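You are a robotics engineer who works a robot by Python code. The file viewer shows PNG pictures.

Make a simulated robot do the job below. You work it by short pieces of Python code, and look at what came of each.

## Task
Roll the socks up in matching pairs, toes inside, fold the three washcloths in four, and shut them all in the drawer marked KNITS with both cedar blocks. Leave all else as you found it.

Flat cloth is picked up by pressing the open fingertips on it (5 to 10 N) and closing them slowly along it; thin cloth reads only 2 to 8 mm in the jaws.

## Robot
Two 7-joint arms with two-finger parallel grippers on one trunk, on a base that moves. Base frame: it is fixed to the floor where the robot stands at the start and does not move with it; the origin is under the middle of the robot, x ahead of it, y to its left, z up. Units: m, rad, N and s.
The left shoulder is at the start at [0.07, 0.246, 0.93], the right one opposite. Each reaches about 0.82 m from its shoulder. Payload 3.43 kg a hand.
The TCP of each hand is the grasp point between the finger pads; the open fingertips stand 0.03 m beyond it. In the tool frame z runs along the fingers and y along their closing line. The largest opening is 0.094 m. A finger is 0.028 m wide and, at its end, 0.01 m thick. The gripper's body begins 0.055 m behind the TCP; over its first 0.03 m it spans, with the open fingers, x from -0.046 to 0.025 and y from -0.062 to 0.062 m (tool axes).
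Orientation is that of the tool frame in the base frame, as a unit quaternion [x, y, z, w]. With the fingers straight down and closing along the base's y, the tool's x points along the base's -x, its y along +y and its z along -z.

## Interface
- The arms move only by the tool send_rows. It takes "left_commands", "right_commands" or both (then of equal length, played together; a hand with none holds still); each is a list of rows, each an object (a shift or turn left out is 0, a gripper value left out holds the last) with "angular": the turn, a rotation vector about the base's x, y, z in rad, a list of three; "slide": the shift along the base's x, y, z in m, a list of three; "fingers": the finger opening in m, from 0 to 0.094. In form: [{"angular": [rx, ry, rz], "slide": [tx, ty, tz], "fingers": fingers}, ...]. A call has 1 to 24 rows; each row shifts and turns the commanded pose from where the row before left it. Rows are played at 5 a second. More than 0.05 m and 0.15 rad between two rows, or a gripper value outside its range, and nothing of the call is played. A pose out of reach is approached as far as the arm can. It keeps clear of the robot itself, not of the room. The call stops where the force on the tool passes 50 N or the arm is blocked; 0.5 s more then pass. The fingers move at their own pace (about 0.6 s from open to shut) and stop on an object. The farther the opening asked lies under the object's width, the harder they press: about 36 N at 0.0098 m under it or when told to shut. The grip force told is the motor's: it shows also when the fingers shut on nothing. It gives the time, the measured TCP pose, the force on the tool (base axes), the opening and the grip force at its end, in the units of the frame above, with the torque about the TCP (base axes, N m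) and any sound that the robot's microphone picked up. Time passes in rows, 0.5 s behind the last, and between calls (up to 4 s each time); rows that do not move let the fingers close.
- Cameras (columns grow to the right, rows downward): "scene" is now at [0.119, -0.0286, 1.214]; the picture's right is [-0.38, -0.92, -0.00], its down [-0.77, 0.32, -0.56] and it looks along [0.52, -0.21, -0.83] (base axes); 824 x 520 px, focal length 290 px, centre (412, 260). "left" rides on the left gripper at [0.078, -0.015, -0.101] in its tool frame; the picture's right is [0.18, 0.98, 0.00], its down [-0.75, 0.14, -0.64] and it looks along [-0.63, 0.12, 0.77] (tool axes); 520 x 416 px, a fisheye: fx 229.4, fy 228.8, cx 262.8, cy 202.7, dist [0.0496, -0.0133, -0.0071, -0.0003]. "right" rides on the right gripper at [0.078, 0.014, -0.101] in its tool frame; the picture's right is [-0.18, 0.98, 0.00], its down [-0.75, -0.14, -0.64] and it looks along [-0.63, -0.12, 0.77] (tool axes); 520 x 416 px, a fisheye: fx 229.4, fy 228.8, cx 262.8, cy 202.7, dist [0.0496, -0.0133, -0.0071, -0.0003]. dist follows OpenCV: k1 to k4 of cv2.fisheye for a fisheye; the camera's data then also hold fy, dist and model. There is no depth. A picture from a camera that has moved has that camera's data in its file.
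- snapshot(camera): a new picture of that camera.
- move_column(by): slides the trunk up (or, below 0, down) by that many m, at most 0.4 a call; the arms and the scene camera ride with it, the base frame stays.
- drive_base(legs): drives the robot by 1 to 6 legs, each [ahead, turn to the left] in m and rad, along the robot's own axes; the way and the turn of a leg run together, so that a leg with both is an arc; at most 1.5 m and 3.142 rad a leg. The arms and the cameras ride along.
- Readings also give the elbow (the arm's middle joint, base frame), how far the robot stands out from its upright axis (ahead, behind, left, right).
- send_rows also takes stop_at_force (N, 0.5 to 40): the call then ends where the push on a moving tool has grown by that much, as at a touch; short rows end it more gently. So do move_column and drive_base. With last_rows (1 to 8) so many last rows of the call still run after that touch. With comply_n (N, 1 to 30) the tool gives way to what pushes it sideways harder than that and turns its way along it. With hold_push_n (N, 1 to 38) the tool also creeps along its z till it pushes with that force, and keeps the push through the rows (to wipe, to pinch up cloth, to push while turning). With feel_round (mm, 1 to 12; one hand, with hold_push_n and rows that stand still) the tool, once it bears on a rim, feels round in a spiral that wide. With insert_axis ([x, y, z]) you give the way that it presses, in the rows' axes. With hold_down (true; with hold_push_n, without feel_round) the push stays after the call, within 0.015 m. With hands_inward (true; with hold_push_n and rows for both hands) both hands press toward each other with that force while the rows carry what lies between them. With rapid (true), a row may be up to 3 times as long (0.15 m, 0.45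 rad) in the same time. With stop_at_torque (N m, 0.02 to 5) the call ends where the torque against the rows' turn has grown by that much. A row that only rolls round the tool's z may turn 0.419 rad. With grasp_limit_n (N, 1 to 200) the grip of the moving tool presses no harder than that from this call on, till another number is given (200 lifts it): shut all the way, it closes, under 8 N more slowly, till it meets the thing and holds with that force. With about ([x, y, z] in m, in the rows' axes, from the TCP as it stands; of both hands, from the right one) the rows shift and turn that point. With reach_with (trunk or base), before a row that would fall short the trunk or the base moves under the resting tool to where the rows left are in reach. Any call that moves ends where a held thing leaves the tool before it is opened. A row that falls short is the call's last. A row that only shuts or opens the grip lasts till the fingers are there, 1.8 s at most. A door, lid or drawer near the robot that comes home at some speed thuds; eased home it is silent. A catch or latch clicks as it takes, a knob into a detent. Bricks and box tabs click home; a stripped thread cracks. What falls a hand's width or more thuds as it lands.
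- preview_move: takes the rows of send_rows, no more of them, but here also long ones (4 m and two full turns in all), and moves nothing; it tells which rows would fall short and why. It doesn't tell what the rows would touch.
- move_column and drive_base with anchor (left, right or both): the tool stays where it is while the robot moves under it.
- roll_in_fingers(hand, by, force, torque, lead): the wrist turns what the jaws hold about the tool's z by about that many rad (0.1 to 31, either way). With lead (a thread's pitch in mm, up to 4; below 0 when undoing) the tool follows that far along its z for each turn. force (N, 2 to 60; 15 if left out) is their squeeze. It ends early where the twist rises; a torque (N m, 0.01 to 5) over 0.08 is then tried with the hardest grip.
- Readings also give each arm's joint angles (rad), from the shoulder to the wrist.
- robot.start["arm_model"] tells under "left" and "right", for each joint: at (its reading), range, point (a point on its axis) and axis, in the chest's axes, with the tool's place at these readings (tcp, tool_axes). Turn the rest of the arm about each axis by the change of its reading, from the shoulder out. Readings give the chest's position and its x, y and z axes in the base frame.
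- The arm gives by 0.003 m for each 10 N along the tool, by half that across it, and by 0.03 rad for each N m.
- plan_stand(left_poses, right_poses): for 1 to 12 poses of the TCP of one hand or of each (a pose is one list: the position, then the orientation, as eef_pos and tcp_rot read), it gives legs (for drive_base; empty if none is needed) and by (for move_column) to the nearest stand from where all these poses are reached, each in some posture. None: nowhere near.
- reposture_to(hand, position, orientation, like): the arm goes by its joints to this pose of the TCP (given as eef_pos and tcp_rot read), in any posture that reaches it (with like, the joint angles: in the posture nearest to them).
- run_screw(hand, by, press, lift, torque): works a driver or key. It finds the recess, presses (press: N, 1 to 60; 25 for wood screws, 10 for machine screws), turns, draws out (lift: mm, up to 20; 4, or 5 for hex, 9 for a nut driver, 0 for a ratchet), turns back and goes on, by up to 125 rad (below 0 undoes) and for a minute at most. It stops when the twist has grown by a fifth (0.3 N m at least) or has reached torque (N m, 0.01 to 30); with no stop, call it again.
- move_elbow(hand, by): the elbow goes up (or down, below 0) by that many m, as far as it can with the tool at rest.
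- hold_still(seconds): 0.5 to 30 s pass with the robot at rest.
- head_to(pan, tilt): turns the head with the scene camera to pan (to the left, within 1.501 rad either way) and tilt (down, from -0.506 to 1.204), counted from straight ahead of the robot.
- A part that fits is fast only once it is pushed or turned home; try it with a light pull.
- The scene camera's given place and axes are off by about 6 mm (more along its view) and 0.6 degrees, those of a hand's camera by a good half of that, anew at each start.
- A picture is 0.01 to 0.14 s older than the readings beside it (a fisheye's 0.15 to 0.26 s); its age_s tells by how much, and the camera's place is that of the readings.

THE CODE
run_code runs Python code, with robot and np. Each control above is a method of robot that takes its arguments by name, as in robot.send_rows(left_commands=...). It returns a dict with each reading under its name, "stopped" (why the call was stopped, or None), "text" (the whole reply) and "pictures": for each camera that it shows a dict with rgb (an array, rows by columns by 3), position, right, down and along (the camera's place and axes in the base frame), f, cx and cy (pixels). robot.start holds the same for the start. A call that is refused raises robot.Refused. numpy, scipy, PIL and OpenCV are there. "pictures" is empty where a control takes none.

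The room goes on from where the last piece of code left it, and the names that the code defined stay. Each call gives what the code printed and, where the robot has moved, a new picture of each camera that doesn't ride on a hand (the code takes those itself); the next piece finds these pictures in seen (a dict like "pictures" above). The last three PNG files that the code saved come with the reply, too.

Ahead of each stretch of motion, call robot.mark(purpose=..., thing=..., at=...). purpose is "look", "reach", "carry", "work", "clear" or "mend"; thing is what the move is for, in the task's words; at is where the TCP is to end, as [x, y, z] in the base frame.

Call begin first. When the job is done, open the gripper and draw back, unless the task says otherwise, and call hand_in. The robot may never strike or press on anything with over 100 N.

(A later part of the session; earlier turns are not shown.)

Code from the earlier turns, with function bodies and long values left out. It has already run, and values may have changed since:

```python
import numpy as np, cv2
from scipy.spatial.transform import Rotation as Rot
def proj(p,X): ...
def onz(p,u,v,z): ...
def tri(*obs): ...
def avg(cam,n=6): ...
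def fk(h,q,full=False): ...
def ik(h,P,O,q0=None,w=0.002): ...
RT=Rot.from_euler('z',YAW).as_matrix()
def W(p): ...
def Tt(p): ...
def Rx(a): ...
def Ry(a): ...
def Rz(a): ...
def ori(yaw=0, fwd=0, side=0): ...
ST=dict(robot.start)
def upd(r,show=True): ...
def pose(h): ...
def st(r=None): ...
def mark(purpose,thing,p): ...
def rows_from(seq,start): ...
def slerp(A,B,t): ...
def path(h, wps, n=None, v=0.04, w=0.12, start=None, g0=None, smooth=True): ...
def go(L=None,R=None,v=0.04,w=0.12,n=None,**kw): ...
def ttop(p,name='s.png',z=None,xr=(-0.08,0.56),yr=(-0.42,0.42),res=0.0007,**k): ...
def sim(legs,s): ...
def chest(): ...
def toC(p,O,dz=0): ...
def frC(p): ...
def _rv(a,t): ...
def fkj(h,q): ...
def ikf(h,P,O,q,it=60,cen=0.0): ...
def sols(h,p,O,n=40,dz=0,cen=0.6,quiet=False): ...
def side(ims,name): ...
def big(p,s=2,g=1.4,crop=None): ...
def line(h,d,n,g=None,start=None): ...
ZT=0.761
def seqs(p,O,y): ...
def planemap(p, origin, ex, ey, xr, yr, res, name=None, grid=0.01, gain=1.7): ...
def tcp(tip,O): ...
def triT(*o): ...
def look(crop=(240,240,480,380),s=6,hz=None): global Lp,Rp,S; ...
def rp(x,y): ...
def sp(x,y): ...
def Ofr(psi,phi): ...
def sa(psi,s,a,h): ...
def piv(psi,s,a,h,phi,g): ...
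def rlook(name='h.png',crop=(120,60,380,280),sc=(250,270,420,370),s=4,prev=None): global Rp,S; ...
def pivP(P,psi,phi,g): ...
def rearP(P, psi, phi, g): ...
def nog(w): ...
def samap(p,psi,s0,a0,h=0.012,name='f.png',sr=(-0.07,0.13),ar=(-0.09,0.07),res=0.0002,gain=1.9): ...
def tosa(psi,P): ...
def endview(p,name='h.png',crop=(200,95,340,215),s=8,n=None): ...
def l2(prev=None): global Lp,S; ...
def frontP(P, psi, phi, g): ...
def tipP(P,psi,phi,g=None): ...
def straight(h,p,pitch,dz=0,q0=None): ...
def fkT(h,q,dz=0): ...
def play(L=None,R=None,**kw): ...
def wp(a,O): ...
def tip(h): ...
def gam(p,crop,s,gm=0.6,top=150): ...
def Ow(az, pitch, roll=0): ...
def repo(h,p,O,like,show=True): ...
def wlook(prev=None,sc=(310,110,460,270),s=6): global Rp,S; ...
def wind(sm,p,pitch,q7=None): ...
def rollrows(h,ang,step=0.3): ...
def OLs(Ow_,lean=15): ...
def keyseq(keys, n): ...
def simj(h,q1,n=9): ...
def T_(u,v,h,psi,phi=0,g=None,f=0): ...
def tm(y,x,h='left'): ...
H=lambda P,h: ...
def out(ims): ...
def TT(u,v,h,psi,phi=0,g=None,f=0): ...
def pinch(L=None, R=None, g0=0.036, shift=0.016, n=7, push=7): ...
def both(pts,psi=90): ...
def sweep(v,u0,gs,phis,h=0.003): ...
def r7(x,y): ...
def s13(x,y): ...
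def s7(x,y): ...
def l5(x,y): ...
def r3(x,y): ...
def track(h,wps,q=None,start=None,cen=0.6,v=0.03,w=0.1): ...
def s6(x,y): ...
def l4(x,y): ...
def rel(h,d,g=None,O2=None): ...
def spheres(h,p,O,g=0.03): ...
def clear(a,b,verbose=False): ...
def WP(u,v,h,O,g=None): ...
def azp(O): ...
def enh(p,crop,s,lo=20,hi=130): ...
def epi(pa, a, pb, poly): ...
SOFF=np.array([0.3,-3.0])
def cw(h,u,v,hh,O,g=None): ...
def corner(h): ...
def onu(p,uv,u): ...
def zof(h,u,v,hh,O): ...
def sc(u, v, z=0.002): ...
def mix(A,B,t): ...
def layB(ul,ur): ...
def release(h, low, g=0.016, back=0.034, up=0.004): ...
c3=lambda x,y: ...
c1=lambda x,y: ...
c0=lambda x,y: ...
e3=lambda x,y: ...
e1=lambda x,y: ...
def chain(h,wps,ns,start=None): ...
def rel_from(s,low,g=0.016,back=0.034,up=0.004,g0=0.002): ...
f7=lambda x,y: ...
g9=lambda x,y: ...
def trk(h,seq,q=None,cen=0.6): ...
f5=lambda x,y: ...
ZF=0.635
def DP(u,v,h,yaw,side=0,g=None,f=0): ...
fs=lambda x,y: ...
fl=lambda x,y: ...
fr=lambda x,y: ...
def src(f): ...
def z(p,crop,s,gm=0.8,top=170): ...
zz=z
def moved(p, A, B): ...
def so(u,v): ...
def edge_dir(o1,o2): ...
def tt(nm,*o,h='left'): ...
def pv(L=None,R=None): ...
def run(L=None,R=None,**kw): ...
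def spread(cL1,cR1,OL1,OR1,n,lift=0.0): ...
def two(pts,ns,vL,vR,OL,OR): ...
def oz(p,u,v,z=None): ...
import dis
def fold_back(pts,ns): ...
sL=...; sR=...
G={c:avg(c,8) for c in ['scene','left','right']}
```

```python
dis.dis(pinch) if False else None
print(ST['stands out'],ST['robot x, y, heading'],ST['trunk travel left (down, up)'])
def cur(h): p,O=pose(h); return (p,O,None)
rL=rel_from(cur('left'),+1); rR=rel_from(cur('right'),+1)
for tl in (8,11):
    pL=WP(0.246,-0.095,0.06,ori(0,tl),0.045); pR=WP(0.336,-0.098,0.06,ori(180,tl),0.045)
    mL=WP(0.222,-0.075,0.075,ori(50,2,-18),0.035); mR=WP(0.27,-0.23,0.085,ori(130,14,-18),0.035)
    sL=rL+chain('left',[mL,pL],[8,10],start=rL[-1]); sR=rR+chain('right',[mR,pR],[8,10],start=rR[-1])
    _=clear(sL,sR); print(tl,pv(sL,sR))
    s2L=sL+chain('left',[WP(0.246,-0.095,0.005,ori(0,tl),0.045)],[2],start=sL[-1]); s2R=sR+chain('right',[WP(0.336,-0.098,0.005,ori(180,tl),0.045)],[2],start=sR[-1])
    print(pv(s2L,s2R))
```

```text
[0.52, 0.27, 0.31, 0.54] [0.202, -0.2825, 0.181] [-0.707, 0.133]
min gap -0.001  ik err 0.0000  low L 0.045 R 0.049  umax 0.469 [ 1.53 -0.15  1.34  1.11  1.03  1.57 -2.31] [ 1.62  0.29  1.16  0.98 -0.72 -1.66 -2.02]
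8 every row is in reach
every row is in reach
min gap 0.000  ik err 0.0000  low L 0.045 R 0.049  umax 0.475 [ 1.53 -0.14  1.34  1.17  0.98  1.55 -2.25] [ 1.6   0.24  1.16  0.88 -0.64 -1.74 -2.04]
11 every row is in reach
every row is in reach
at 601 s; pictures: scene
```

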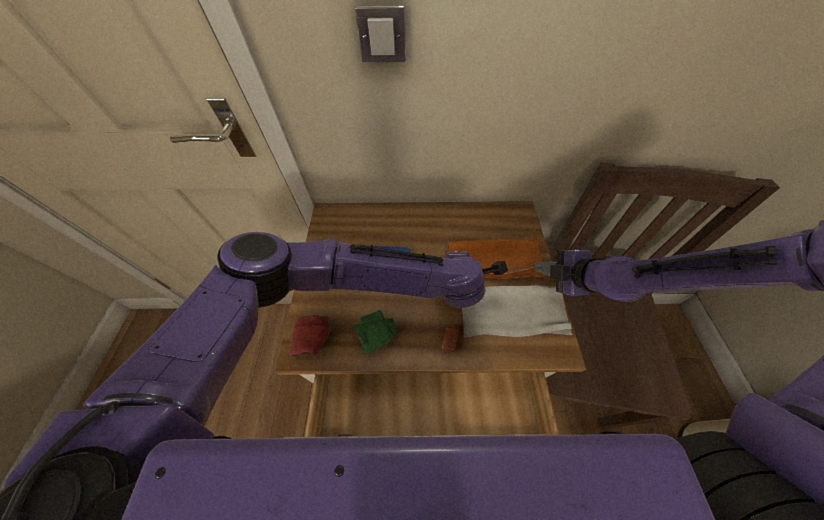

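```python
def boxes(h,g):
    cy=-0.015 if h=='left' else 0.014
    g=0.045 if g is None else g
    return [((-0.014,0.014),(-g/2-0.011,g/2+0.011),(0.01,0.03)),((-0.014,0.014),(-g/2-0.018,g/2+0.018),(-0.055,0.01)),
            ((-0.046,0.025),(-0.062,0.062),(-0.085,-0.055)),((-0.05,0.03),(-0.064,0.064),(-0.125,-0.085)),
            ((-0.04,0.04),(-0.04,0.04),(-0.23,-0.125)),((0.066,0.108),(cy-0.02,cy+0.02),(-0.135,-0.088)),((0.03,0.10),(cy-0.012,cy+0.012),(-0.175,-0.13))]
def bpts(bs,step=0.012):
    P=[]
    for b in bs:
        ax=[np.linspace(a,c,max(2,int(np.ceil((c-a)/step))+1)) for a,c in b]
        X=np.stack(np.meshgrid(*ax,indexing='ij'),-1).reshape(-1,3)
        m=np.zeros(len(X),bool)
        for i in range(3): m|=(X[:,i]==b[i][0])|(X[:,i]==b[i][1])
        P.append(X[m])
    return np.vstack(P)
def bdist(X,bs):
    d=np.full(len(X),9.)
    for b in bs:
        lo=np.array([x[0] for x in b]);hi=np.array([x[1] for x in b])
        e=np.maximum(lo-X,X-hi); dd=np.linalg.norm(np.maximum(e,0),axis=1)+np.minimum(e.max(1),0)
        d=np.minimum(d,dd)
    return d
ROOM={'front':((-0.225,-0.203),(-0.27,0.26),(0.60,0.735)),'rwall':((-0.21,0.1),(-0.27,-0.255),(0.62,0.722)),'lwall':((-0.21,0.1),(0.245,0.26),(0.62,0.722)),
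      'edge':((0.0,0.03),(-0.34,0.333),(0.725,0.7605)),'wall':((0.487,0.6),(-1,1),(0,2))}
def gaps(sL=None,sR=None,g0=(None,None)):
    res={}; n=len(sL or sR); gl,gr=[ST[k+'_finger_gap'] for k in ('left','right')]
    for i in range(n):
        a=sL[i] if sL else cur('left'); b=sR[i] if sR else cur('right')
        gl=a[2] if a[2] is not None else gl; gr=b[2] if b[2] is not None else gr
        A=a[0]+bpts(boxes('left',gl))@a[1].T; B=b[0]+bpts(boxes('right',gr))@b[1].T
        v={'hands':bdist((A-b[0])@b[1],boxes('right',gr)).min()}
        for k,bx in ROOM.items():
            if sL: v['L'+k]=bdist(A,[bx]).min()
            if sR: v['R'+k]=bdist(B,[bx]).min()
        for k,x in v.items():
            if k not in res or x<res[k][0]: res[k]=(round(float(x),3),i)
    return {k:v for k,v in res.items() if v[0]<0.06}
for tl in (8,11):
    pL=WP(0.246,-0.095,0.06,ori(0,tl),0.045); pR=WP(0.336,-0.098,0.06,ori(180,tl),0.045)
    mL=WP(0.215,-0.07,0.075,ori(35,4,-14),0.035); mR=WP(0.29,-0.24,0.085,ori(145,14,-12),0.035)
    sL=rL+chain('left',[mL,pL],[9,9],start=rL[-1]); sR=rR+chain('right',[mR,pR],[9,9],start=rR[-1])
    print(tl,gaps(sL,sR),pv(sL,sR))
```

```text
8 {'hands': (0.01, 18), 'Rwall': (0.021, 21)} every row is in reach
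11 {'hands': (0.017, 18), 'Rwall': (0.014, 21)} every row is in reach
at 601 s; pictures: scene
```

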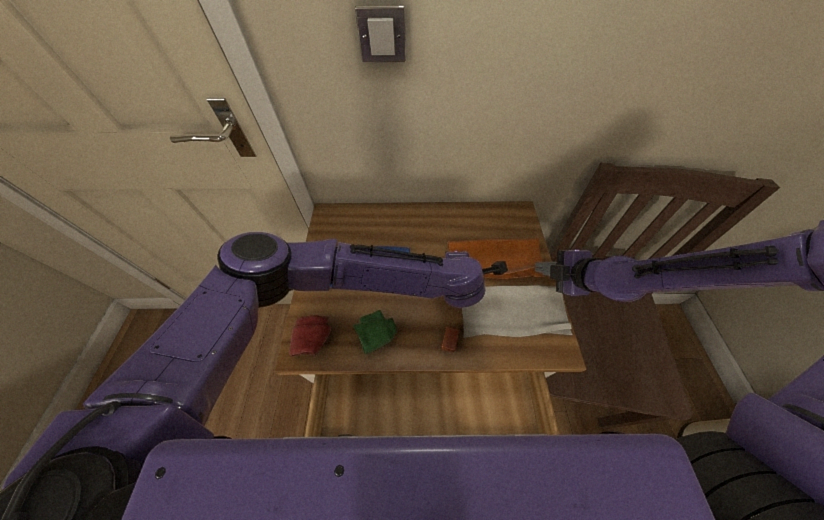

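```python
mL=WP(0.215,-0.068,0.065,ori(45,4,-16),0.035); mR=WP(0.27,-0.27,0.075,ori(135,12,-16),0.035)
pL=WP(0.232,-0.085,0.065,ori(0,12),0.045); pR=WP(0.332,-0.135,0.07,ori(180,6),0.045)
sL=rL+chain('left',[mL,pL],[8,9],start=rL[-1]); sR=rR+chain('right',[mR,pR],[8,9],start=rR[-1])
print(gaps(sL,sR))
mark('clear','orange washcloth',rR[-1][0])
run(L=sL[:4],R=sR[:4],show=False)
mark('reach','orange washcloth',pR[0])
run(L=sL[4:],R=sR[4:])
G={c:avg(c,8) for c in ['scene','left','right']}
def tmap2(p,ur,vr,z,res=0.0004,top=170,gm=0.8):
    import cv2
    us=np.arange(ur[1],ur[0],-res); vs=np.arange(vr[1],vr[0],-res)
    U,V=np.meshgrid(us,vs,indexing='ij'); X=np.stack([U,V,np.full_like(U,z)],-1).reshape(-1,3)
    Xw=W(np.zeros(3))+X@RT.T
    px=proj(p,Xw).reshape(len(us),len(vs),2).astype(np.float32)
    if p.get('model')!='fisheye': px=px-np.array(SOFF,np.float32)
    a=cv2.remap(np.clip(p['rgb'].astype(np.float32)/top,0,1)**gm*255,px[...,0],px[...,1],cv2.INTER_CUBIC)
    a=np.clip(a,0,255).astype(np.uint8).copy()
    for k in range(int(np.ceil(ur[0]*100)),int(ur[1]*100)+1):
        y=int((ur[1]-k/100)/res); cv2.line(a,(0,y),(14 if k%5==0 else 7,y),(255,255,255),1)
        if k%2==0: cv2.putText(a,'%d'%k,(16,y+4),0,0.4,(255,255,255),1)
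    for k in range(int(np.ceil(vr[0]*100)),int(vr[1]*100)+1):
        x=int((vr[1]-k/100)/res); cv2.line(a,(x,0),(x,14 if k%5==0 else 7),(255,255,255),1)
        if k%2==0: cv2.putText(a,'%d'%k,(x-10,26),0,0.4,(255,255,255),1)
    for k in range(int(np.ceil(ur[0]*50)),int(ur[1]*50)+1):
        for j in range(int(np.ceil(vr[0]*50)),int(vr[1]*50)+1):
            cv2.circle(a,(int((vr[1]-j/50)/res),int((ur[1]-k/50)/res)),1,(0,255,255),-1)
    return a
out([tmap2(G[c],(0.19,0.39),(-0.33,-0.02),ZT+0.004,res=0.0005,top=130 if c=='scene' else 170) for c in ['scene','left','right']])
```

```text
{'hands': (0.02, 17), 'Rwall': (0.03, 20)}
["left joints allow a turn about the tool's z of: [0.873, -5.934]", "right joints allow a turn about the tool's z of: [5.585, -0.873]"]
  L [ 0.2254 -0.0853  0.8558] z [ 0.21  0.   -0.98] y [0. 1. 0.] gap 0.0458 gF 0.2 F [-1.1, -0.4, 0.8] q [ 1.6  -0.09  1.28  1.3   1.03  1.5  -2.15]
  R [ 0.3342 -0.1354  0.8609] z [-0.1  -0.   -0.99] y [-0. -1.  0.] gap 0.0458 gF 0.0 F [-0.3, 0.0, -0.2] q [ 1.9   0.25  0.66  1.14 -0.4  -1.34 -2.26]
at 607 s; pictures: scene, p114.png
```

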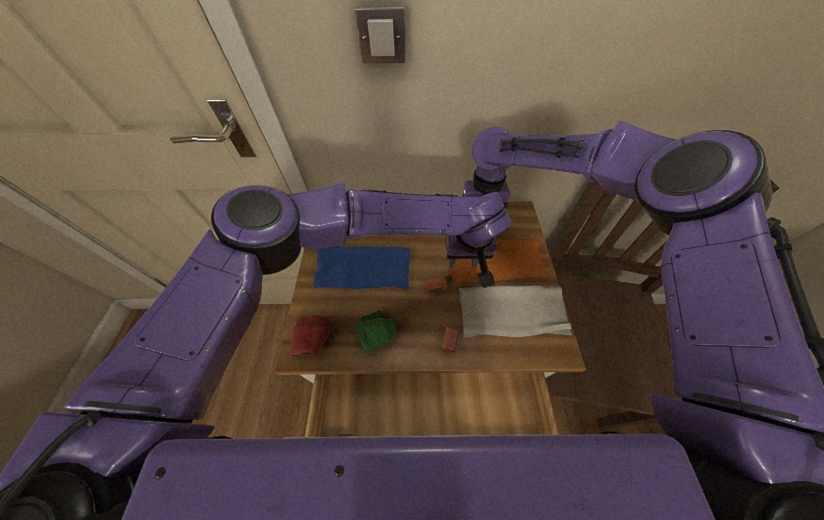

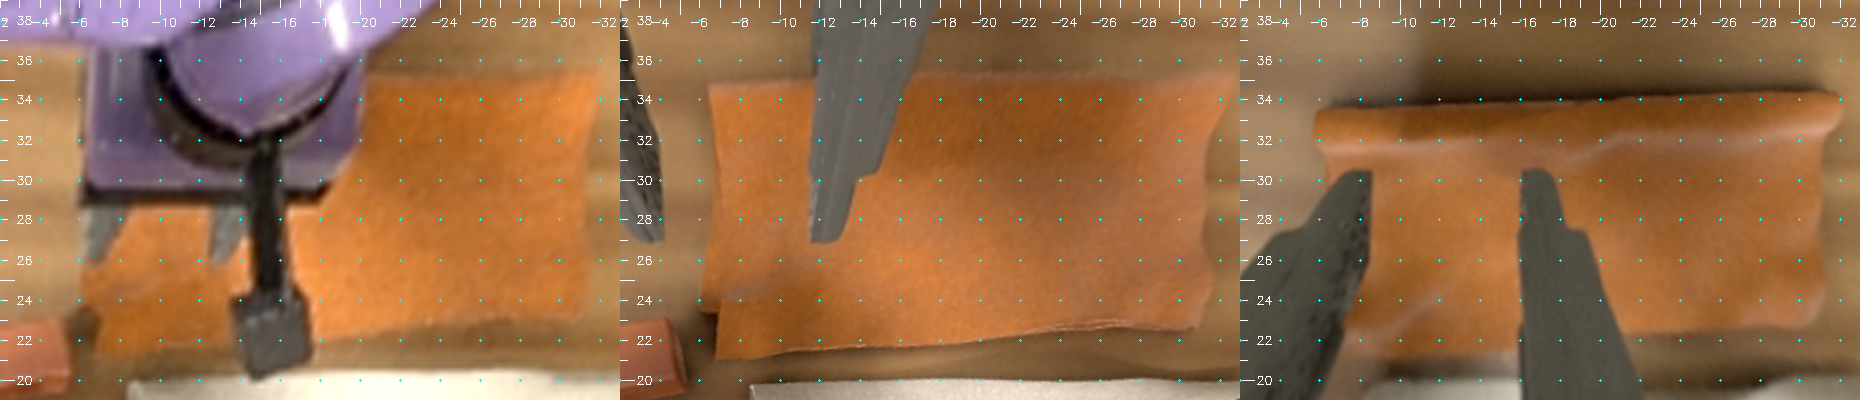

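```python
dis.dis(pinch)
qL=WP(0.251,-0.1025,0.012,ori(0,10),0.045); qR=WP(0.326,-0.1015,0.014,ori(180,8),0.045)
sL=chain('left',[WP(0.249,-0.1025,0.035,ori(0,10),0.045),qL],[4,3]); sR=chain('right',[WP(0.328,-0.1015,0.037,ori(180,8),0.045),qR],[4,3])
print(gaps(sL,sR),pv(sL,sR))
```

```text
--           MAKE_CELL                3 (shift)
               MAKE_CELL                9 (gs)
               MAKE_CELL               10 (ts)

   2           RESUME                   0

   4           BUILD_MAP                0
               STORE_FAST               6 (kw)

   5           LOAD_GLOBAL              1 (dict + NULL)
               LOAD_FAST                0 (L)
               TO_BOOL
               POP_JUMP_IF_FALSE       15 (to L1)
               LOAD_GLOBAL              3 (line + NULL)
               LOAD_CONST               1 ('left')
               BUILD_LIST               0
               LOAD_CONST               2 ((0, 0, 0))
               LIST_EXTEND              1
               LOAD_CONST               3 (3)
               CALL                     3
               JUMP_FORWARD             1 (to L2)
       L1:     LOAD_CONST               0 (None)
       L2:     LOAD_FAST                1 (R)
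               TO_BOOL
               POP_JUMP_IF_FALSE       15 (to L3)
               LOAD_GLOBAL              3 (line + NULL)
               LOAD_CONST               4 ('right')
               BUILD_LIST               0
               LOAD_CONST               2 ((0, 0, 0))
               LIST_EXTEND              1
               LOAD_CONST               3 (3)
               CALL                     3
               JUMP_FORWARD             1 (to L4)
       L3:     LOAD_CONST               0 (None)
       L4:     LOAD_CONST               5 (('L', 'R'))
               CALL_KW                  2
               STORE_FAST               7 (still)

   6           LOAD_GLOBAL              5 (play + NULL)
               LOAD_CONST              15 (())
               BUILD_MAP                0
               LOAD_FAST                7 (still)
               DICT_MERGE               1
               LOAD_FAST                5 (push)
               LOAD_CONST               6 (False)
               LOAD_CONST               7 (('hold_push_n', 'show'))
               BUILD_CONST_KEY_MAP      2
               DICT_MERGE               1
               CALL_FUNCTION_EX         1
               POP_TOP

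   7           LOAD_GLOBAL              7 (list + NULL)
               LOAD_GLOBAL              8 (np)
               LOAD_ATTR               11 (linspace + NULL|self)
               LOAD_FAST                2 (g0)
               LOAD_CONST               8 (0.0085)
               LOAD_FAST                4 (n)
               CALL                     3
               LOAD_CONST               9 (1)
               LOAD_CONST               0 (None)
               BINARY_SLICE
               CALL                     1
               LOAD_CONST              10 (0.0)
               LOAD_CONST              10 (0.0)
               BUILD_LIST               2
               BINARY_OP                0 (+)
               STORE_DEREF              9 (gs)
               LOAD_GLOBAL              7 (list + NULL)
               LOAD_GLOBAL              8 (np)
               LOAD_ATTR               11 (linspace + NULL|self)
               LOAD_CONST              11 (0)
               LOAD_CONST              12 (0.86)
               LOAD_FAST                4 (n)
               CALL                     3
               LOAD_CONST               9 (1)
               LOAD_CONST               0 (None)
               BINARY_SLICE
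               CALL                     1
               LOAD_CONST               9 (1)
               LOAD_CONST               9 (1)
               BUILD_LIST               2
               BINARY_OP                0 (+)
               STORE_DEREF             10 (ts)

   8           LOAD_FAST                9 (gs)
               LOAD_FAST                3 (shift)
               LOAD_FAST               10 (ts)
               BUILD_TUPLE              3
               LOAD_CONST              13 (<code object sq at 0x7fe38c771d10, file "code128", line 8>)
               MAKE_FUNCTION
               SET_FUNCTION_ATTRIBUTE   8 (closure)
               STORE_FAST               8 (sq)

  10           LOAD_GLOBAL              5 (play + NULL)
               LOAD_FAST                0 (L)
               TO_BOOL
               POP_JUMP_IF_FALSE        9 (to L5)
               LOAD_FAST                8 (sq)
               PUSH_NULL
               LOAD_CONST               1 ('left')
               LOAD_FAST                0 (L)
               CALL                     2
               JUMP_FORWARD             1 (to L6)
       L5:     LOAD_CONST               0 (None)
       L6:     LOAD_FAST                1 (R)
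               TO_BOOL
               POP_JUMP_IF_FALSE       12 (to L7)
               LOAD_FAST                8 (sq)
               PUSH_NULL
               LOAD_CONST               4 ('right')
               LOAD_FAST                1 (R)
               CALL                     2
               LOAD_FAST                5 (push)
               LOAD_CONST              14 (('L', 'R', 'hold_push_n'))
               CALL_KW                  3
               RETURN_VALUE
       L7:     LOAD_CONST               0 (None)
               LOAD_FAST                5 (push)
               LOAD_CONST              14 (('L', 'R', 'hold_push_n'))
               CALL_KW                  3
               RETURN_VALUE

Disassembly of <code object sq at 0x7fe38c771d10, file "code128", line 8>:
  --           COPY_FREE_VARS           3

   8           RESUME                   0

   9           LOAD_GLOBAL              1 (pose + NULL)
               LOAD_FAST                0 (h)
               CALL                     1
               UNPACK_SEQUENCE          2
               STORE_FAST_STORE_FAST   35 (p, O)
               LOAD_GLOBAL              3 (zip + NULL)
               LOAD_DEREF               8 (ts)
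               LOAD_DEREF               6 (gs)
               CALL                     2
               GET_ITER
               LOAD_FAST_AND_CLEAR      4 (t)
               LOAD_FAST_AND_CLEAR      5 (g)
               SWAP                     3
       L1:     BUILD_LIST               0
               SWAP                     2
               GET_ITER
       L2:     FOR_ITER                27 (to L3)
               UNPACK_SEQUENCE          2
               STORE_FAST_STORE_FAST   69 (t, g)
               LOAD_FAST_LOAD_FAST     35 (p, O)
               LOAD_CONST               0 (None)
               LOAD_CONST               0 (None)
               BUILD_SLICE              2
               LOAD_CONST               1 (1)
               BUILD_TUPLE              2
               BINARY_SUBSCR
               LOAD_FAST                1 (sg)
               BINARY_OP                5 (*)
               LOAD_DEREF               7 (shift)
               BINARY_OP                5 (*)
               LOAD_FAST                4 (t)
               BINARY_OP                5 (*)
               BINARY_OP                0 (+)
               LOAD_FAST_LOAD_FAST     53 (O, g)
               BUILD_TUPLE              3
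               LIST_APPEND              2
               JUMP_BACKWARD           29 (to L2)
       L3:     END_FOR
               POP_TOP
       L4:     SWAP                     3
               STORE_FAST               5 (g)
               STORE_FAST               4 (t)
               RETURN_VALUE

  --   L5:     SWAP                     2
               POP_TOP

   9           SWAP                     3
               STORE_FAST               5 (g)
               STORE_FAST               4 (t)
               RERAISE                  0
ExceptionTable:
  L1 to L4 -> L5 [3]
{'hands': (0.011, 6), 'Rwall': (0.029, 3)} every row is in reach
at 607 s; pictures: scene
```

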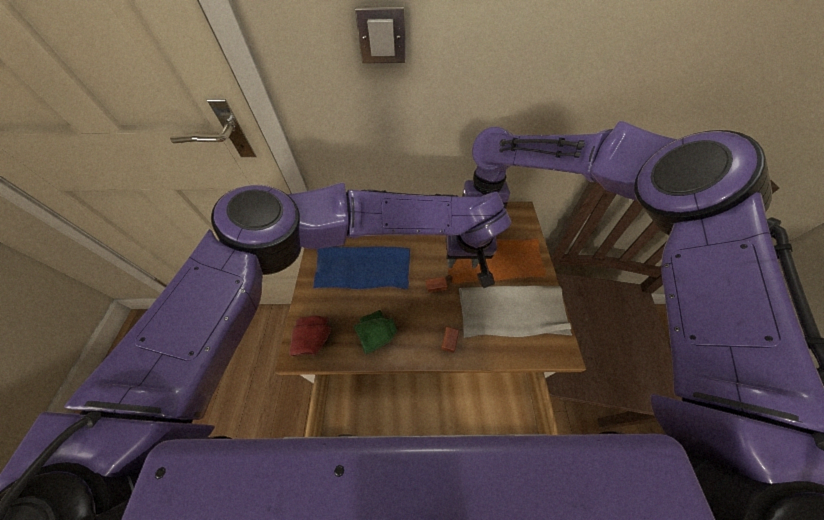

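```python
mark('reach','orange washcloth',qR[0])
run(L=sL,R=sR,show=False)
mark('work','orange washcloth',qR[0])
pinch(L=1,R=1,g0=0.045,shift=0.0,n=8,push=7)
print(tip('left')-[0,0,ZT],tip('right')-[0,0,ZT])
G={c:avg(c,6) for c in ['left','right']}
out([zz(G[c],(170,60,370,220),4.5) for c in ['left','right']])
```

```text
["left joints allow a turn about the tool's z of: [0.698, -2.618]", "right joints allow a turn about the tool's z of: [5.76, -0.873]"]
  L [ 0.2472 -0.1028  0.7948] z [ 0.18 -0.   -0.98] y [-0.  1. -0.] gap 0.0035 gF 13.7 F [-0.8, 0.9, 6.4] q [ 1.44 -0.23  1.24  0.98  1.06  1.41 -2.26]
  R [ 0.3276 -0.1017  0.793 ] z [-0.14 -0.   -0.99] y [-0. -1.  0.] gap 0.0035 gF 26.3 F [-1.3, -1.5, 7.5] q [ 1.72  0.13  0.66  0.98 -0.4  -1.3  -2.27]
[ 0.25254433 -0.1028371   0.00427796] [ 0.32340299 -0.10172423  0.00228838]
at 629 s; pictures: scene, p115.png
```

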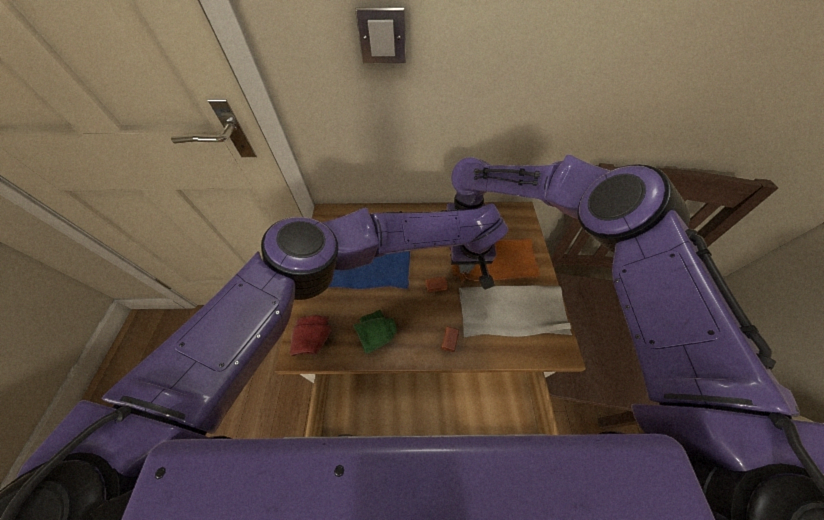

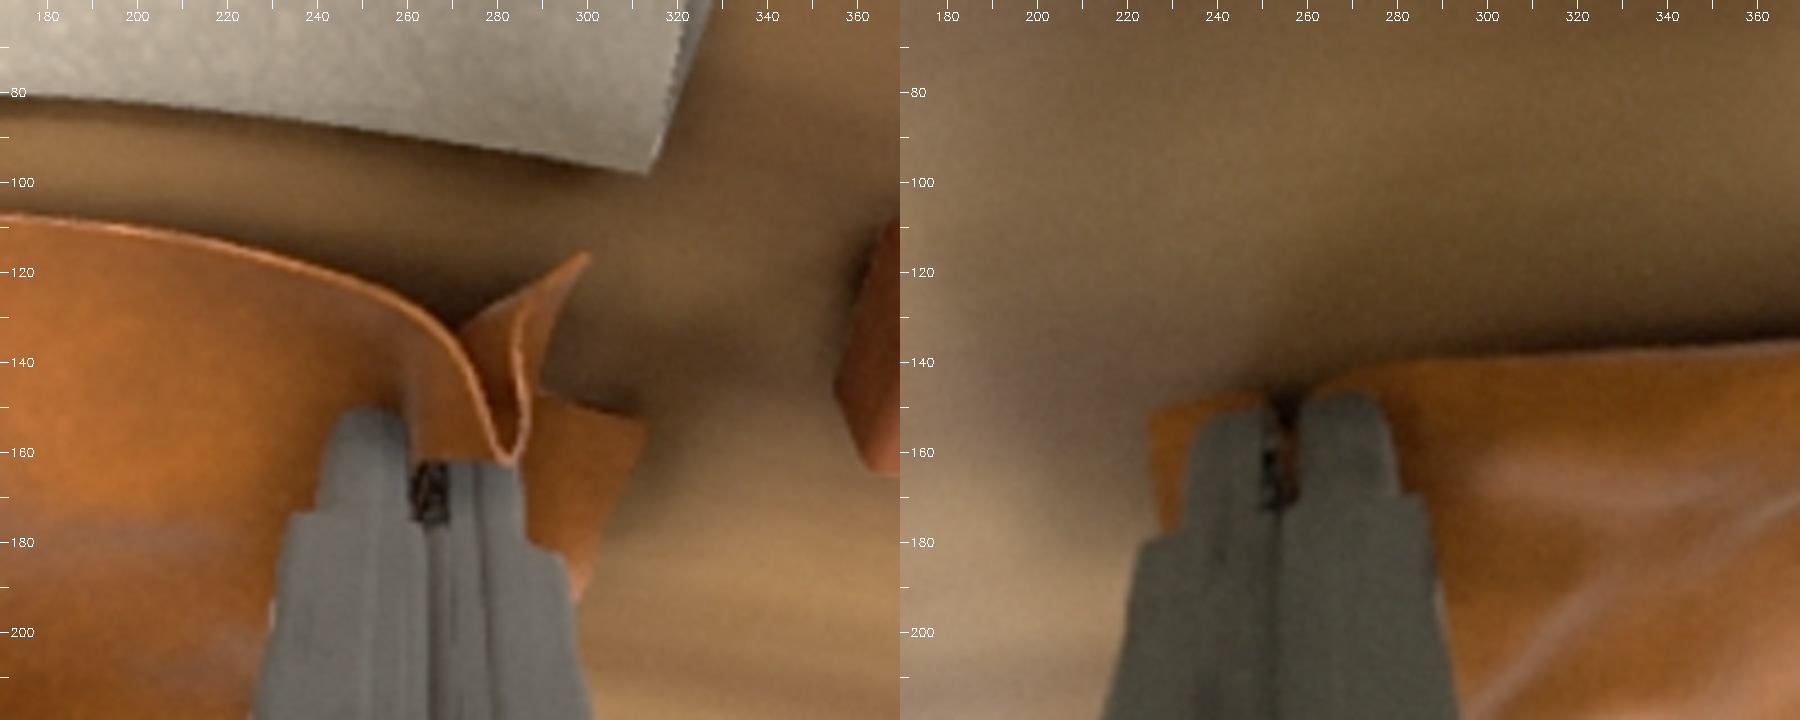

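```python
r=robot.snapshot(camera='scene'); 
print({k:r[k] for k in r if 'gap' in k or 'gripper' in k})
G={c:avg(c,8) for c in ['scene','left','right']}
print(oz(G['left'],312,152),oz(G['left'],290,147),oz(G['right'],224,150,ZT+0.004))
out([tmap2(G[c],(0.19,0.39),(-0.33,-0.02),ZT+0.003,res=0.0005,top=130 if c=='scene' else 150) for c in ['scene','left','right']])
out([zz(G['left'],(230,105,330,205),9,top=150),zz(G['right'],(205,120,305,220),9,top=110)])
```

```text
{}
[ 0.2342 -0.0742  0.763 ] [ 0.2337 -0.0889  0.763 ] [ 0.3436 -0.0805  0.765 ]
at 629 s; pictures: p116.png, p117.png
```

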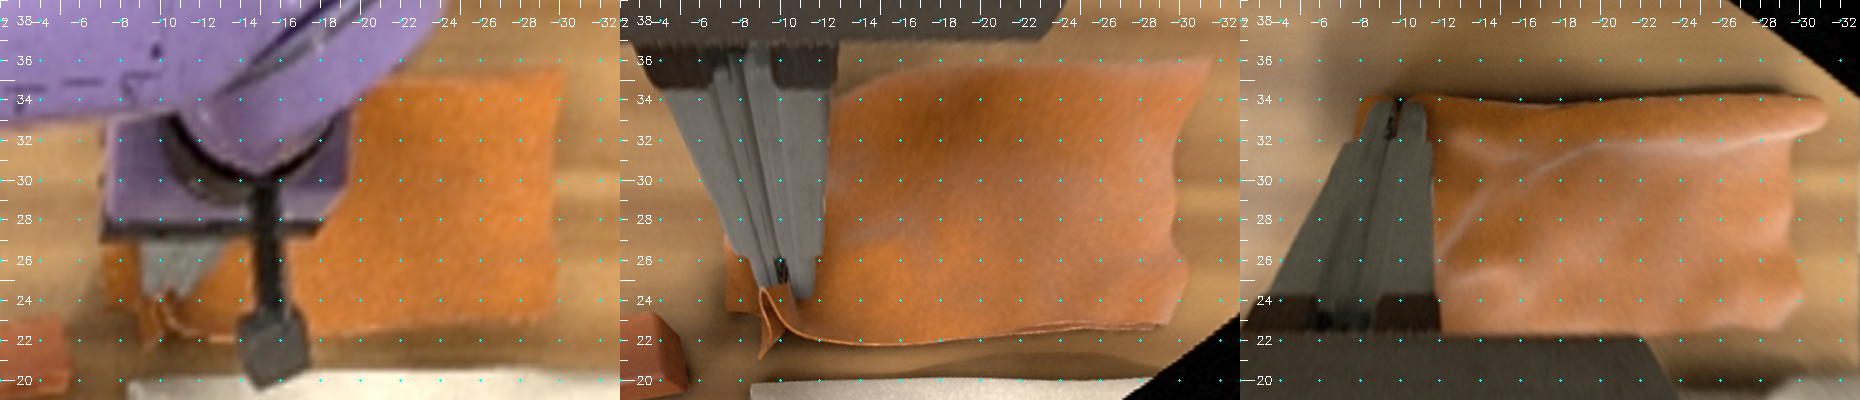

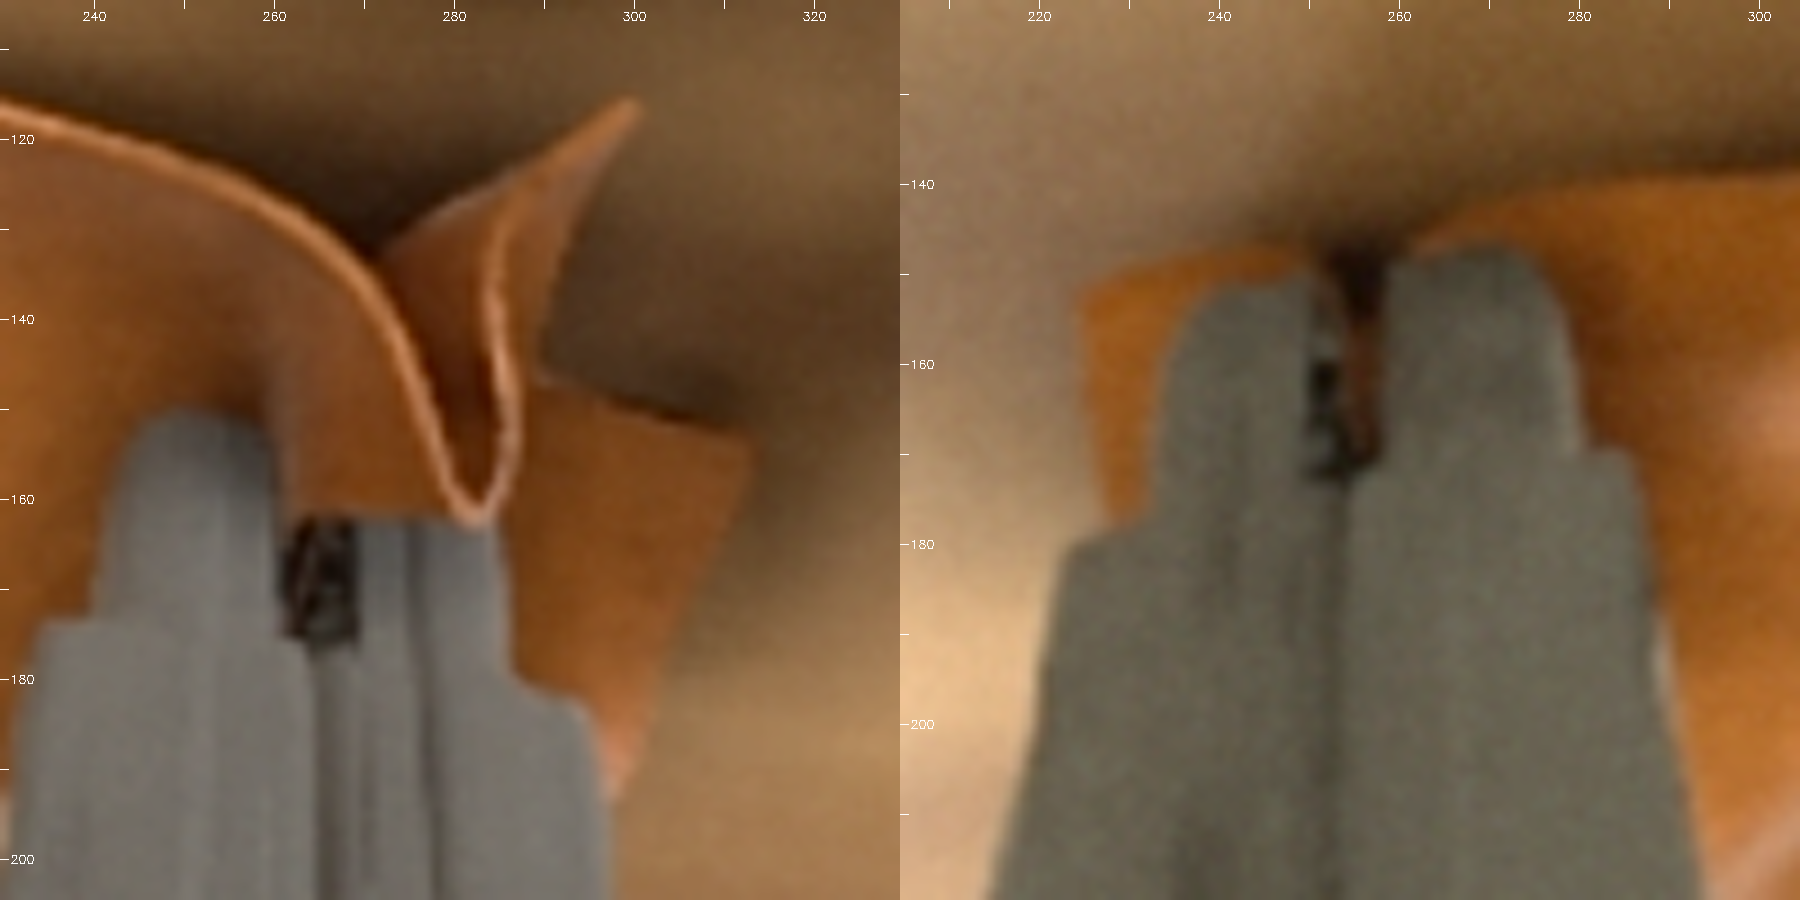

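```python
sL=line('left',(0,-0.008,0.05),6); sR=line('right',(0,-0.008,0.052),6)
mark('carry','orange washcloth',sR[-1][0])
run(L=sL,R=sR)
G={c:avg(c,8) for c in ['scene','left','right']}
out([zz(G['left'],(120,60,360,230),3.8,top=150),zz(G['right'],(160,60,400,230),3.8,top=130)])
```

```text
["left joints allow a turn about the tool's z of: [0.698, -2.618]", "right joints allow a turn about the tool's z of: [5.236, -0.873]"]
  L [ 0.2475 -0.1102  0.8407] z [ 0.17 -0.   -0.98] y [ 0.  1. -0.] gap 0.0035 gF 12.2 F [0.1, 0.4, 0.0] q [ 1.54 -0.22  1.27  1.03  1.09  1.49 -2.28]
  R [ 0.3267 -0.1101  0.8408] z [-0.14 -0.   -0.99] y [-0. -1.  0.] gap 0.0035 gF 26.2 F [-0.9, 0.6, -1.2] q [ 1.85  0.18  0.66  1.08 -0.36 -1.36 -2.24]
at 631 s; pictures: scene, p118.png
```

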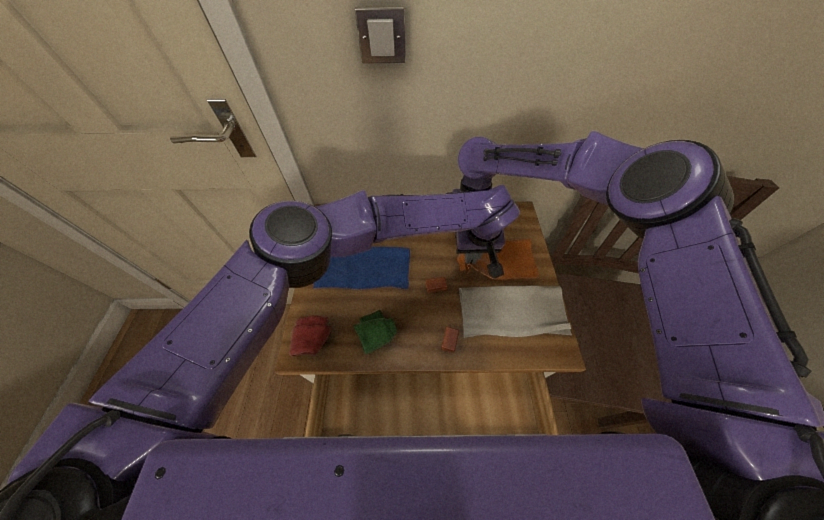

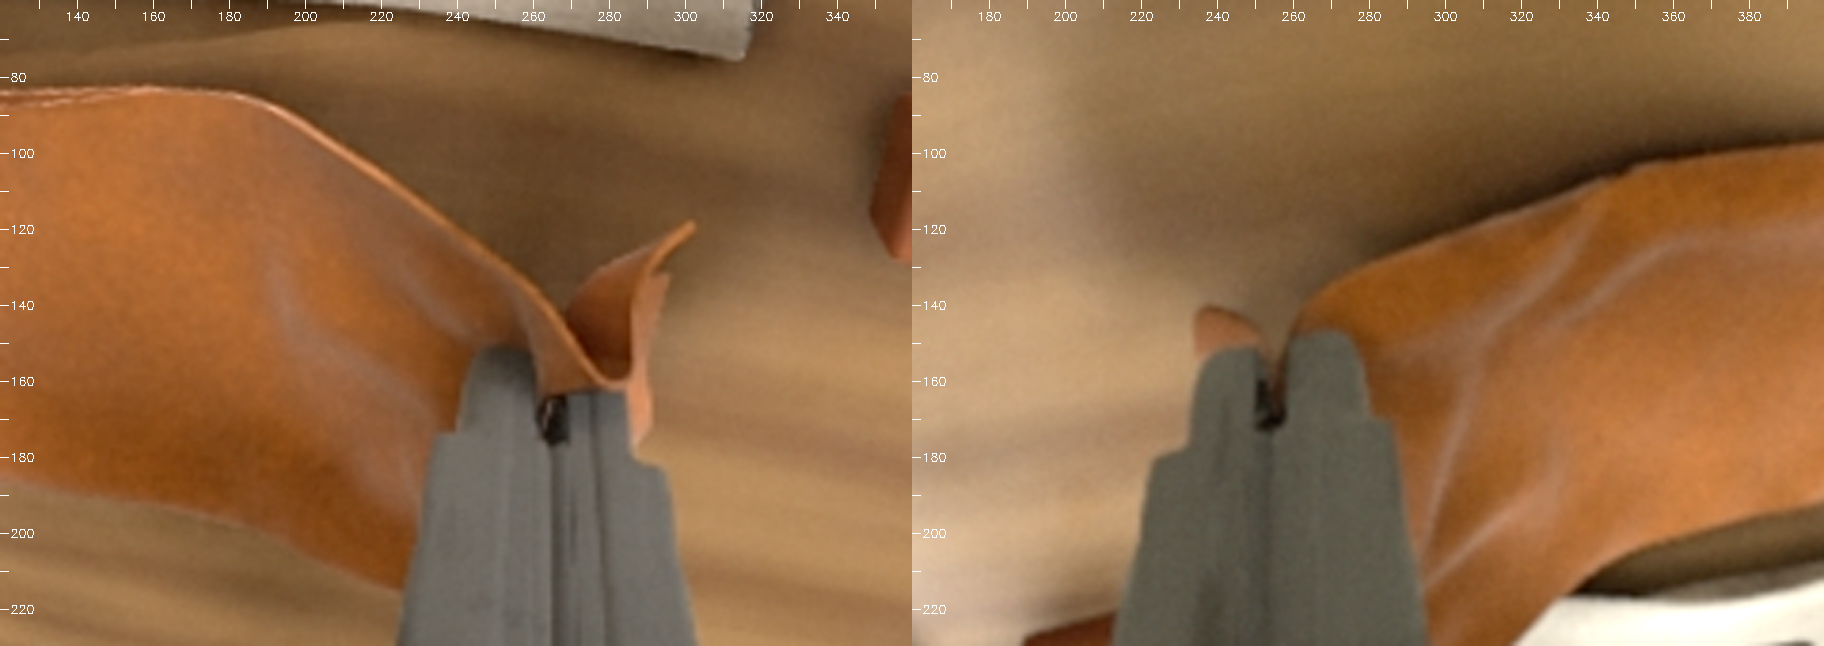

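```python
def basepose():
    x,y,hd=ST['robot x, y, heading']; p=Tt(np.array([x,y,0.])); a=np.degrees(hd-np.arctan2(RT[1,0],RT[0,0])); return p[0],p[1],a
print(basepose())
def asif(seq,b,dz=0):
    u0,v0,a0=basepose(); M=Rz(a0-b[2]); out_=[]
    for p,O,g in seq:
        out_.append((np.array([u0,v0,0])+M@(np.array(p)-np.array([b[0],b[1],dz])),M@O,g))
    return out_
def pair(u,v,z,psi,half=0.0355,tl=10,tr=8,g=None,near='left'):
    M=Rz(psi); c=np.array([u,v,z])
    On,Of=M@ori(0,tl),M@ori(180,tr)
    a=(tcp(c+M@np.array([-half,0,0]),On),On,g); b=(tcp(c+M@np.array([half,0,0]),Of),Of,g)
    return (a,b) if near=='left' else (b,a)
def pairseq(keys,ns,**k):
    A=[];B=[]
    for (k0,k1),n in zip(zip(keys[:-1],keys[1:]),ns):
        for i in range(1,n+1):
            x=np.array(k0,float)+(np.array(k1,float)-np.array(k0,float))*i/n
            a,b=pair(*x,**k); A.append(a);B.append(b)
    return A,B
def trk2(h,seq,q=None,cen=0.6):
    q=np.array(ST[h+'_joint angles']) if q is None else q
    Q=[];E=0
    for s in seq:
        r=trk(h,[s],q=q,cen=cen); q=r[3]; E=max(E,r[0]); Q.append(q)
    return E,np.array(Q),r[4][-1]
cv=-0.16
keys=[(-0.02,cv,1.02,-50),(-0.02,cv,ZF+0.2,-90),(-0.07,cv,ZF+0.17,-90),(-0.17,cv,ZF+0.078,-90),(-0.11,cv,ZF+0.01,-90)]
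A,B=pairseq(keys,[5,2,3,3])
for b,dz in [((-0.50,0.035,0),0),((-0.42,0.035,0),0.1),((-0.42,0.06,-20),0.05),((-0.44,0.08,-30),0.0),((-0.44,0.08,-30),0.1),((-0.46,0.13,-45),0),((-0.40,0.13,-45),0.1)]:
    eL,QL,elL=trk2('left',asif(A,b,dz)); eR,QR,elR=trk2('right',asif(B,b,dz))
    print(b,dz,'L err %.3f'%eL,'q7',QL[[4,6,9,12],6].round(2),QL[-1].round(1),'R err %.3f'%eR,QR[9].round(1))
```

```text
(np.float64(-0.2630778092212865), np.float64(0.03197759051786779), np.float64(-0.1294639081320988))
(-0.5, 0.035, 0) 0 L err 0.210 q7 [-3. -3. -3. -3.] [ 1.4 -0.3  0.8  1.1  1.5  0.8 -3. ] R err 0.000 [ 2.1  0.8  0.3  2.2 -1.7 -0.6 -0.1]
(-0.42, 0.035, 0) 0.1 L err 0.122 q7 [-3.   -3.   -2.98 -3.  ] [ 1.2 -0.4  0.6  1.   1.4  0.7 -3. ] R err 0.000 [ 1.7  0.1 -0.   2.2 -0.5  0.5 -1.4]
(-0.42, 0.06, -20) 0.05 L err 0.039 q7 [-3.   -2.91 -2.53 -2.7 ] [ 1.4 -0.1  0.7  1.5  1.1  0.7 -2.7] R err 0.000 [ 2.  -0.2  0.1  2.1 -0.9  0.2 -0.9]
(-0.44, 0.08, -30) 0.0 L err 0.039 q7 [-3.   -2.91 -2.37 -2.51] [ 1.6 -0.   0.7  1.7  1.2  0.6 -2.5] R err 0.000 [ 1.9  0.3  0.5  2.  -1.2 -0.6 -0.6]
(-0.44, 0.08, -30) 0.1 L err 0.007 q7 [-3.   -2.74 -2.37 -2.58] [ 1.3 -0.1  0.6  1.3  1.1  0.6 -2.6] R err 0.000 [ 1.6  0.2  0.5  1.7 -1.4 -0.5 -0.6]
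(-0.46, 0.13, -45) 0 L err 0.018 q7 [-3.   -2.82 -2.19 -2.29] [ 1.7  0.1  0.5  1.7  1.2  0.5 -2.3] R err 0.000 [ 1.5  0.4  1.1  1.6 -1.2 -1.2 -0.8]
(-0.4, 0.13, -45) 0.1 L err 0.000 q7 [-2.64 -2.31 -2.1  -2.23] [ 1.3  0.1  0.7  1.5  0.9  0.6 -2.2] R err 0.000 [ 1.4  0.4  0.9  1.6 -1.4 -0.9 -0.9]
at 631 s; pictures: none, as the robot has not moved
```

```python
def pvlong(A,B):
    import io,contextlib
    def rows(h,s):
        p,O=pose(h); R_=[]
        for a in s:
            R_.append({'slide':(RT@(np.array(a[0])-p)).tolist(),'angular':(RT@Rot.from_matrix(a[1]@O.T).as_rotvec()).tolist()}); p,O=np.array(a[0]),a[1]
        return R_
    kw={}
    if A: kw['left_commands']=rows('left',A)
    if B: kw['right_commands']=rows('right',B)
    return robot.preview_move(**kw)['text']
def arc(b,s,t):
    t=np.radians(t); a=np.radians(b[2]); 
    d=np.array([s*np.sin(t)/t,s*(1-np.cos(t))/t]) if abs(t)>1e-6 else np.array([s,0])
    return (b[0]+d[0]*np.cos(a)-d[1]*np.sin(a),b[1]+d[0]*np.sin(a)+d[1]*np.cos(a),b[2]+np.degrees(t))
c0=(tip('left')+tip('right'))/2; print(c0,np.linalg.norm(tip('left')-tip('right')))
for s_,t_,dz in [(-0.17,-30,0.1),(-0.15,-35,0.12),(-0.17,-40,0.1),(-0.14,-45,0.12),(-0.19,-45,0.05)]:
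    b=arc(basepose(),s_,t_)
    A0,B0=pairseq([(*c0,0),(0.25,-0.13,1.02-dz,-5)],[3])
    keys=[(-0.07,cv,1.0,t_-15),(-0.05,cv,0.92,-75),(-0.02,cv,ZF+0.2,-90),(-0.07,cv,ZF+0.17,-90),(-0.17,cv,ZF+0.078,-90),(-0.11,cv,ZF+0.008,-90)]
    A,B=pairseq([keys[0]]+keys,[1,3,3,2,3,3])
    print(np.round(b,3),dz,pvlong(A0+asif(A,b,dz),B0+asif(B,b,dz))[:330])
```

```text
[ 0.28758411 -0.11020548  0.81112715] 0.06982756351679723
[ -0.425   0.076 -30.129] 0.1 every row is in reach
[ -0.404   0.077 -35.129] 0.12 every row is in reach
[ -0.419   0.089 -40.129] 0.1 every row is in reach
[ -0.389   0.084 -45.129] 0.12 every row is in reach
[ -0.434   0.103 -45.129] 0.05 every row is in reach
at 631 s; pictures: scene
```

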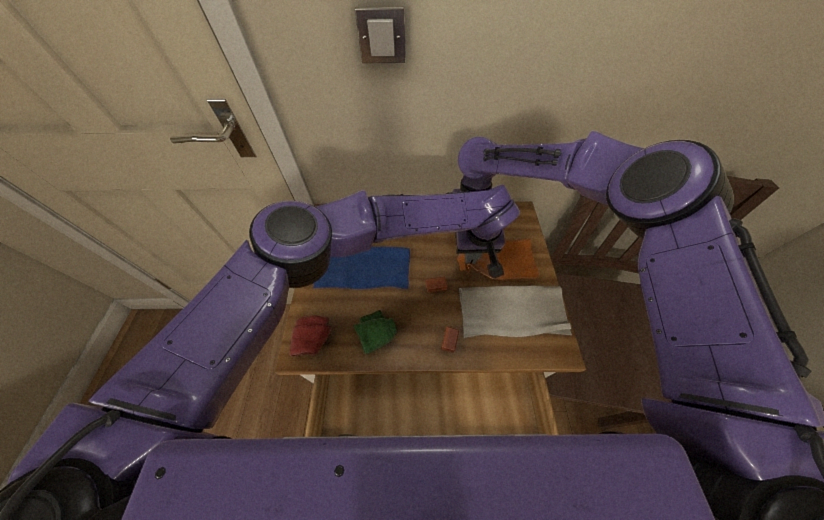

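```python
for s_,t_,dz in [(-0.17,-20,0.08),(-0.17,-27,0.04),(-0.17,-35,0.08),(-0.17,-35,0.0)]:
    b=arc(basepose(),s_,t_)
    A0,B0=pairseq([(*c0,0),(0.25,-0.13,1.02-dz,-5)],[3])
    keys=[(-0.07,cv,1.0,t_-15),(-0.05,cv,0.92,-75),(-0.02,cv,ZF+0.2,-90),(-0.07,cv,ZF+0.17,-90),(-0.17,cv,ZF+0.078,-90),(-0.11,cv,ZF+0.008,-90)]
    A,B=pairseq([keys[0]]+keys,[1,3,3,2,3,3])
    print(np.round(b,3),dz,pvlong(A0+asif(A,b,dz),B0+asif(B,b,dz))[:200])
HALF=0.0355
A,B=pairseq([(*c0,0),(0.288,-0.145,0.89,0),(0.285,-0.19,0.95,-2)],[7,7],half=HALF)
print(gaps(A,B))
mark('carry','orange washcloth',B[-1][0])
run(L=A,R=B)
G={c:avg(c,6) for c in ['left','right']}
out([zz(G['left'],(120,0,360,230),3.5,top=150),zz(G['right'],(160,0,400,230),3.5,top=130)])
```

```text
[ -0.43    0.062 -20.129] 0.08 left hand would fall short: row 10, 11 (row 10: joint 7 at its end (1 is at the shoulder); short by 0.032 m and 0.087 rad; another posture of the arm reaches the last pose; with reach_with the robot l
[ -0.427   0.072 -27.129] 0.04 left hand would fall short: row 10 (row 10: joint 7 at its end (1 is at the shoulder); short by 0.015 m and 0.052 rad; another posture of the arm reaches the last pose; with reach_with the robot looks
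[ -0.423   0.083 -35.129] 0.08 every row is in reach
[ -0.423   0.083 -35.129] 0.0 every row is in reach
{'hands': (0.007, 13), 'Rwall': (0.034, 7)}
Traceback (most recent call last):
  File "code286", line 11, in <module>
    run(L=A,R=B)
    ~~~^^^^^^^^^
  File "code262", line 11, in run
    if 'every row is in reach' not in t: raise RuntimeError('not played: '+t)
                                         ^^^^^^^^^^^^^^^^^^^^^^^^^^^^^^^^^^^^
RuntimeError: not played: left hand would fall short: row 10, 11, 12, 13, 14 (row 10: joint 2 at its end (1 is at the shoulder); short by 0.004 m and 0.0 rad; no clear posture reaches the last pose from here; with reach_with the robot looks for a place from which the rows are in reach)
at 631 s; pictures: scene
```

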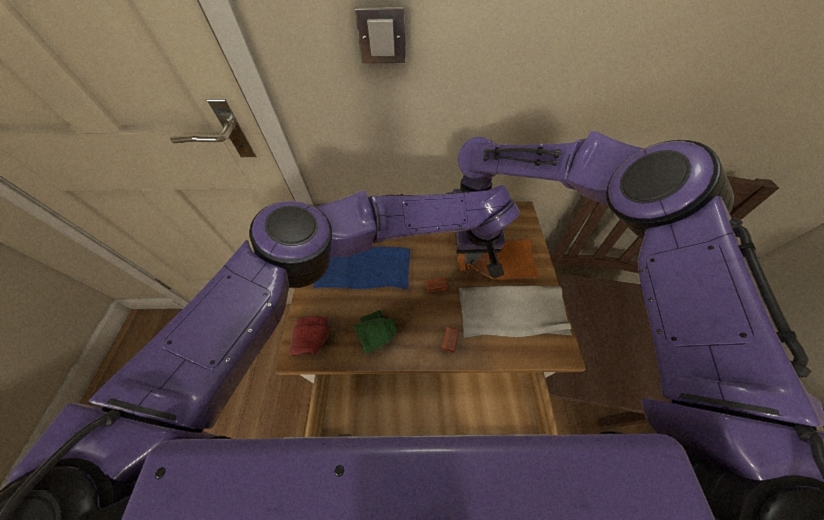

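```python
KW=dict(half=HALF,tl=12,tr=10)
A0,B0=pairseq([(*c0,0),(0.287,-0.135,0.90,0),(0.28,-0.135,0.975,-1),(0.25,-0.11,1.02,-5)],[7,6,5],**KW)
print(gaps(A0,B0),pv(A0,B0))
for s_,t_,dz in [(-0.17,-40,0.0),(-0.16,-40,0.0)]:
    b=arc(basepose(),s_,t_)
    keys=[(-0.07,cv,1.0,t_-15),(-0.05,cv,0.92,-75),(-0.02,cv,ZF+0.2,-90),(-0.07,cv,ZF+0.17,-90),(-0.17,cv,ZF+0.078,-90),(-0.11,cv,ZF+0.008,-90)]
    A,B=pairseq([keys[0]]+keys,[1,3,3,2,3,3],**KW)
    print(np.round(b,3),dz,pvlong(A0[5::4]+asif(A,b,dz),B0[5::4]+asif(B,b,dz))[:200],gaps(A,B))
mark('carry','orange washcloth',B0[-1][0])
run(L=A0,R=B0)
G={c:avg(c,6) for c in ['left','right']}
out([zz(G['left'],(120,0,360,230),3.5,top=150),zz(G['right'],(160,0,400,230),3.5,top=130)])
```

```text
{'hands': (0.013, 0), 'Rwall': (0.029, 0)} every row is in reach
[ -0.419   0.089 -40.129] 0.0 every row is in reach {'hands': (0.013, 0), 'Lfront': (0.013, 11), 'Rfront': (0.013, 11), 'Rrwall': (0.02, 14), 'Ledge': (0.046, 14), 'Redge': (0.046, 14)}
[ -0.41    0.086 -40.129] 0.0 every row is in reach {'hands': (0.013, 0), 'Lfront': (0.013, 11), 'Rfront': (0.013, 11), 'Rrwall': (0.02, 14), 'Ledge': (0.046, 14), 'Redge': (0.046, 14)}
["left joints allow a turn about the tool's z of: [0.524, -6.283]", "right joints allow a turn about the tool's z of: [1.571, -1.92]"]
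  L [ 0.2086 -0.1071  1.0496] z [ 0.21 -0.02 -0.98] y [ 0.08  1.   -0.  ] gap 0.0035 gF 13.3 F [1.3, 0.1, 1.0] q [ 1.96 -0.11  1.46  1.27  1.23  1.78 -2.41]
  R [ 0.2915 -0.1136  1.0491] z [-0.17  0.02 -0.98] y [-0.08 -1.   -0.  ] gap 0.0035 gF 26.2 F [-3.0, 0.1, -1.0] q [ 2.3   0.27  0.69  1.27 -0.04 -1.75 -1.99]
at 636 s; pictures: scene, p119.png
```

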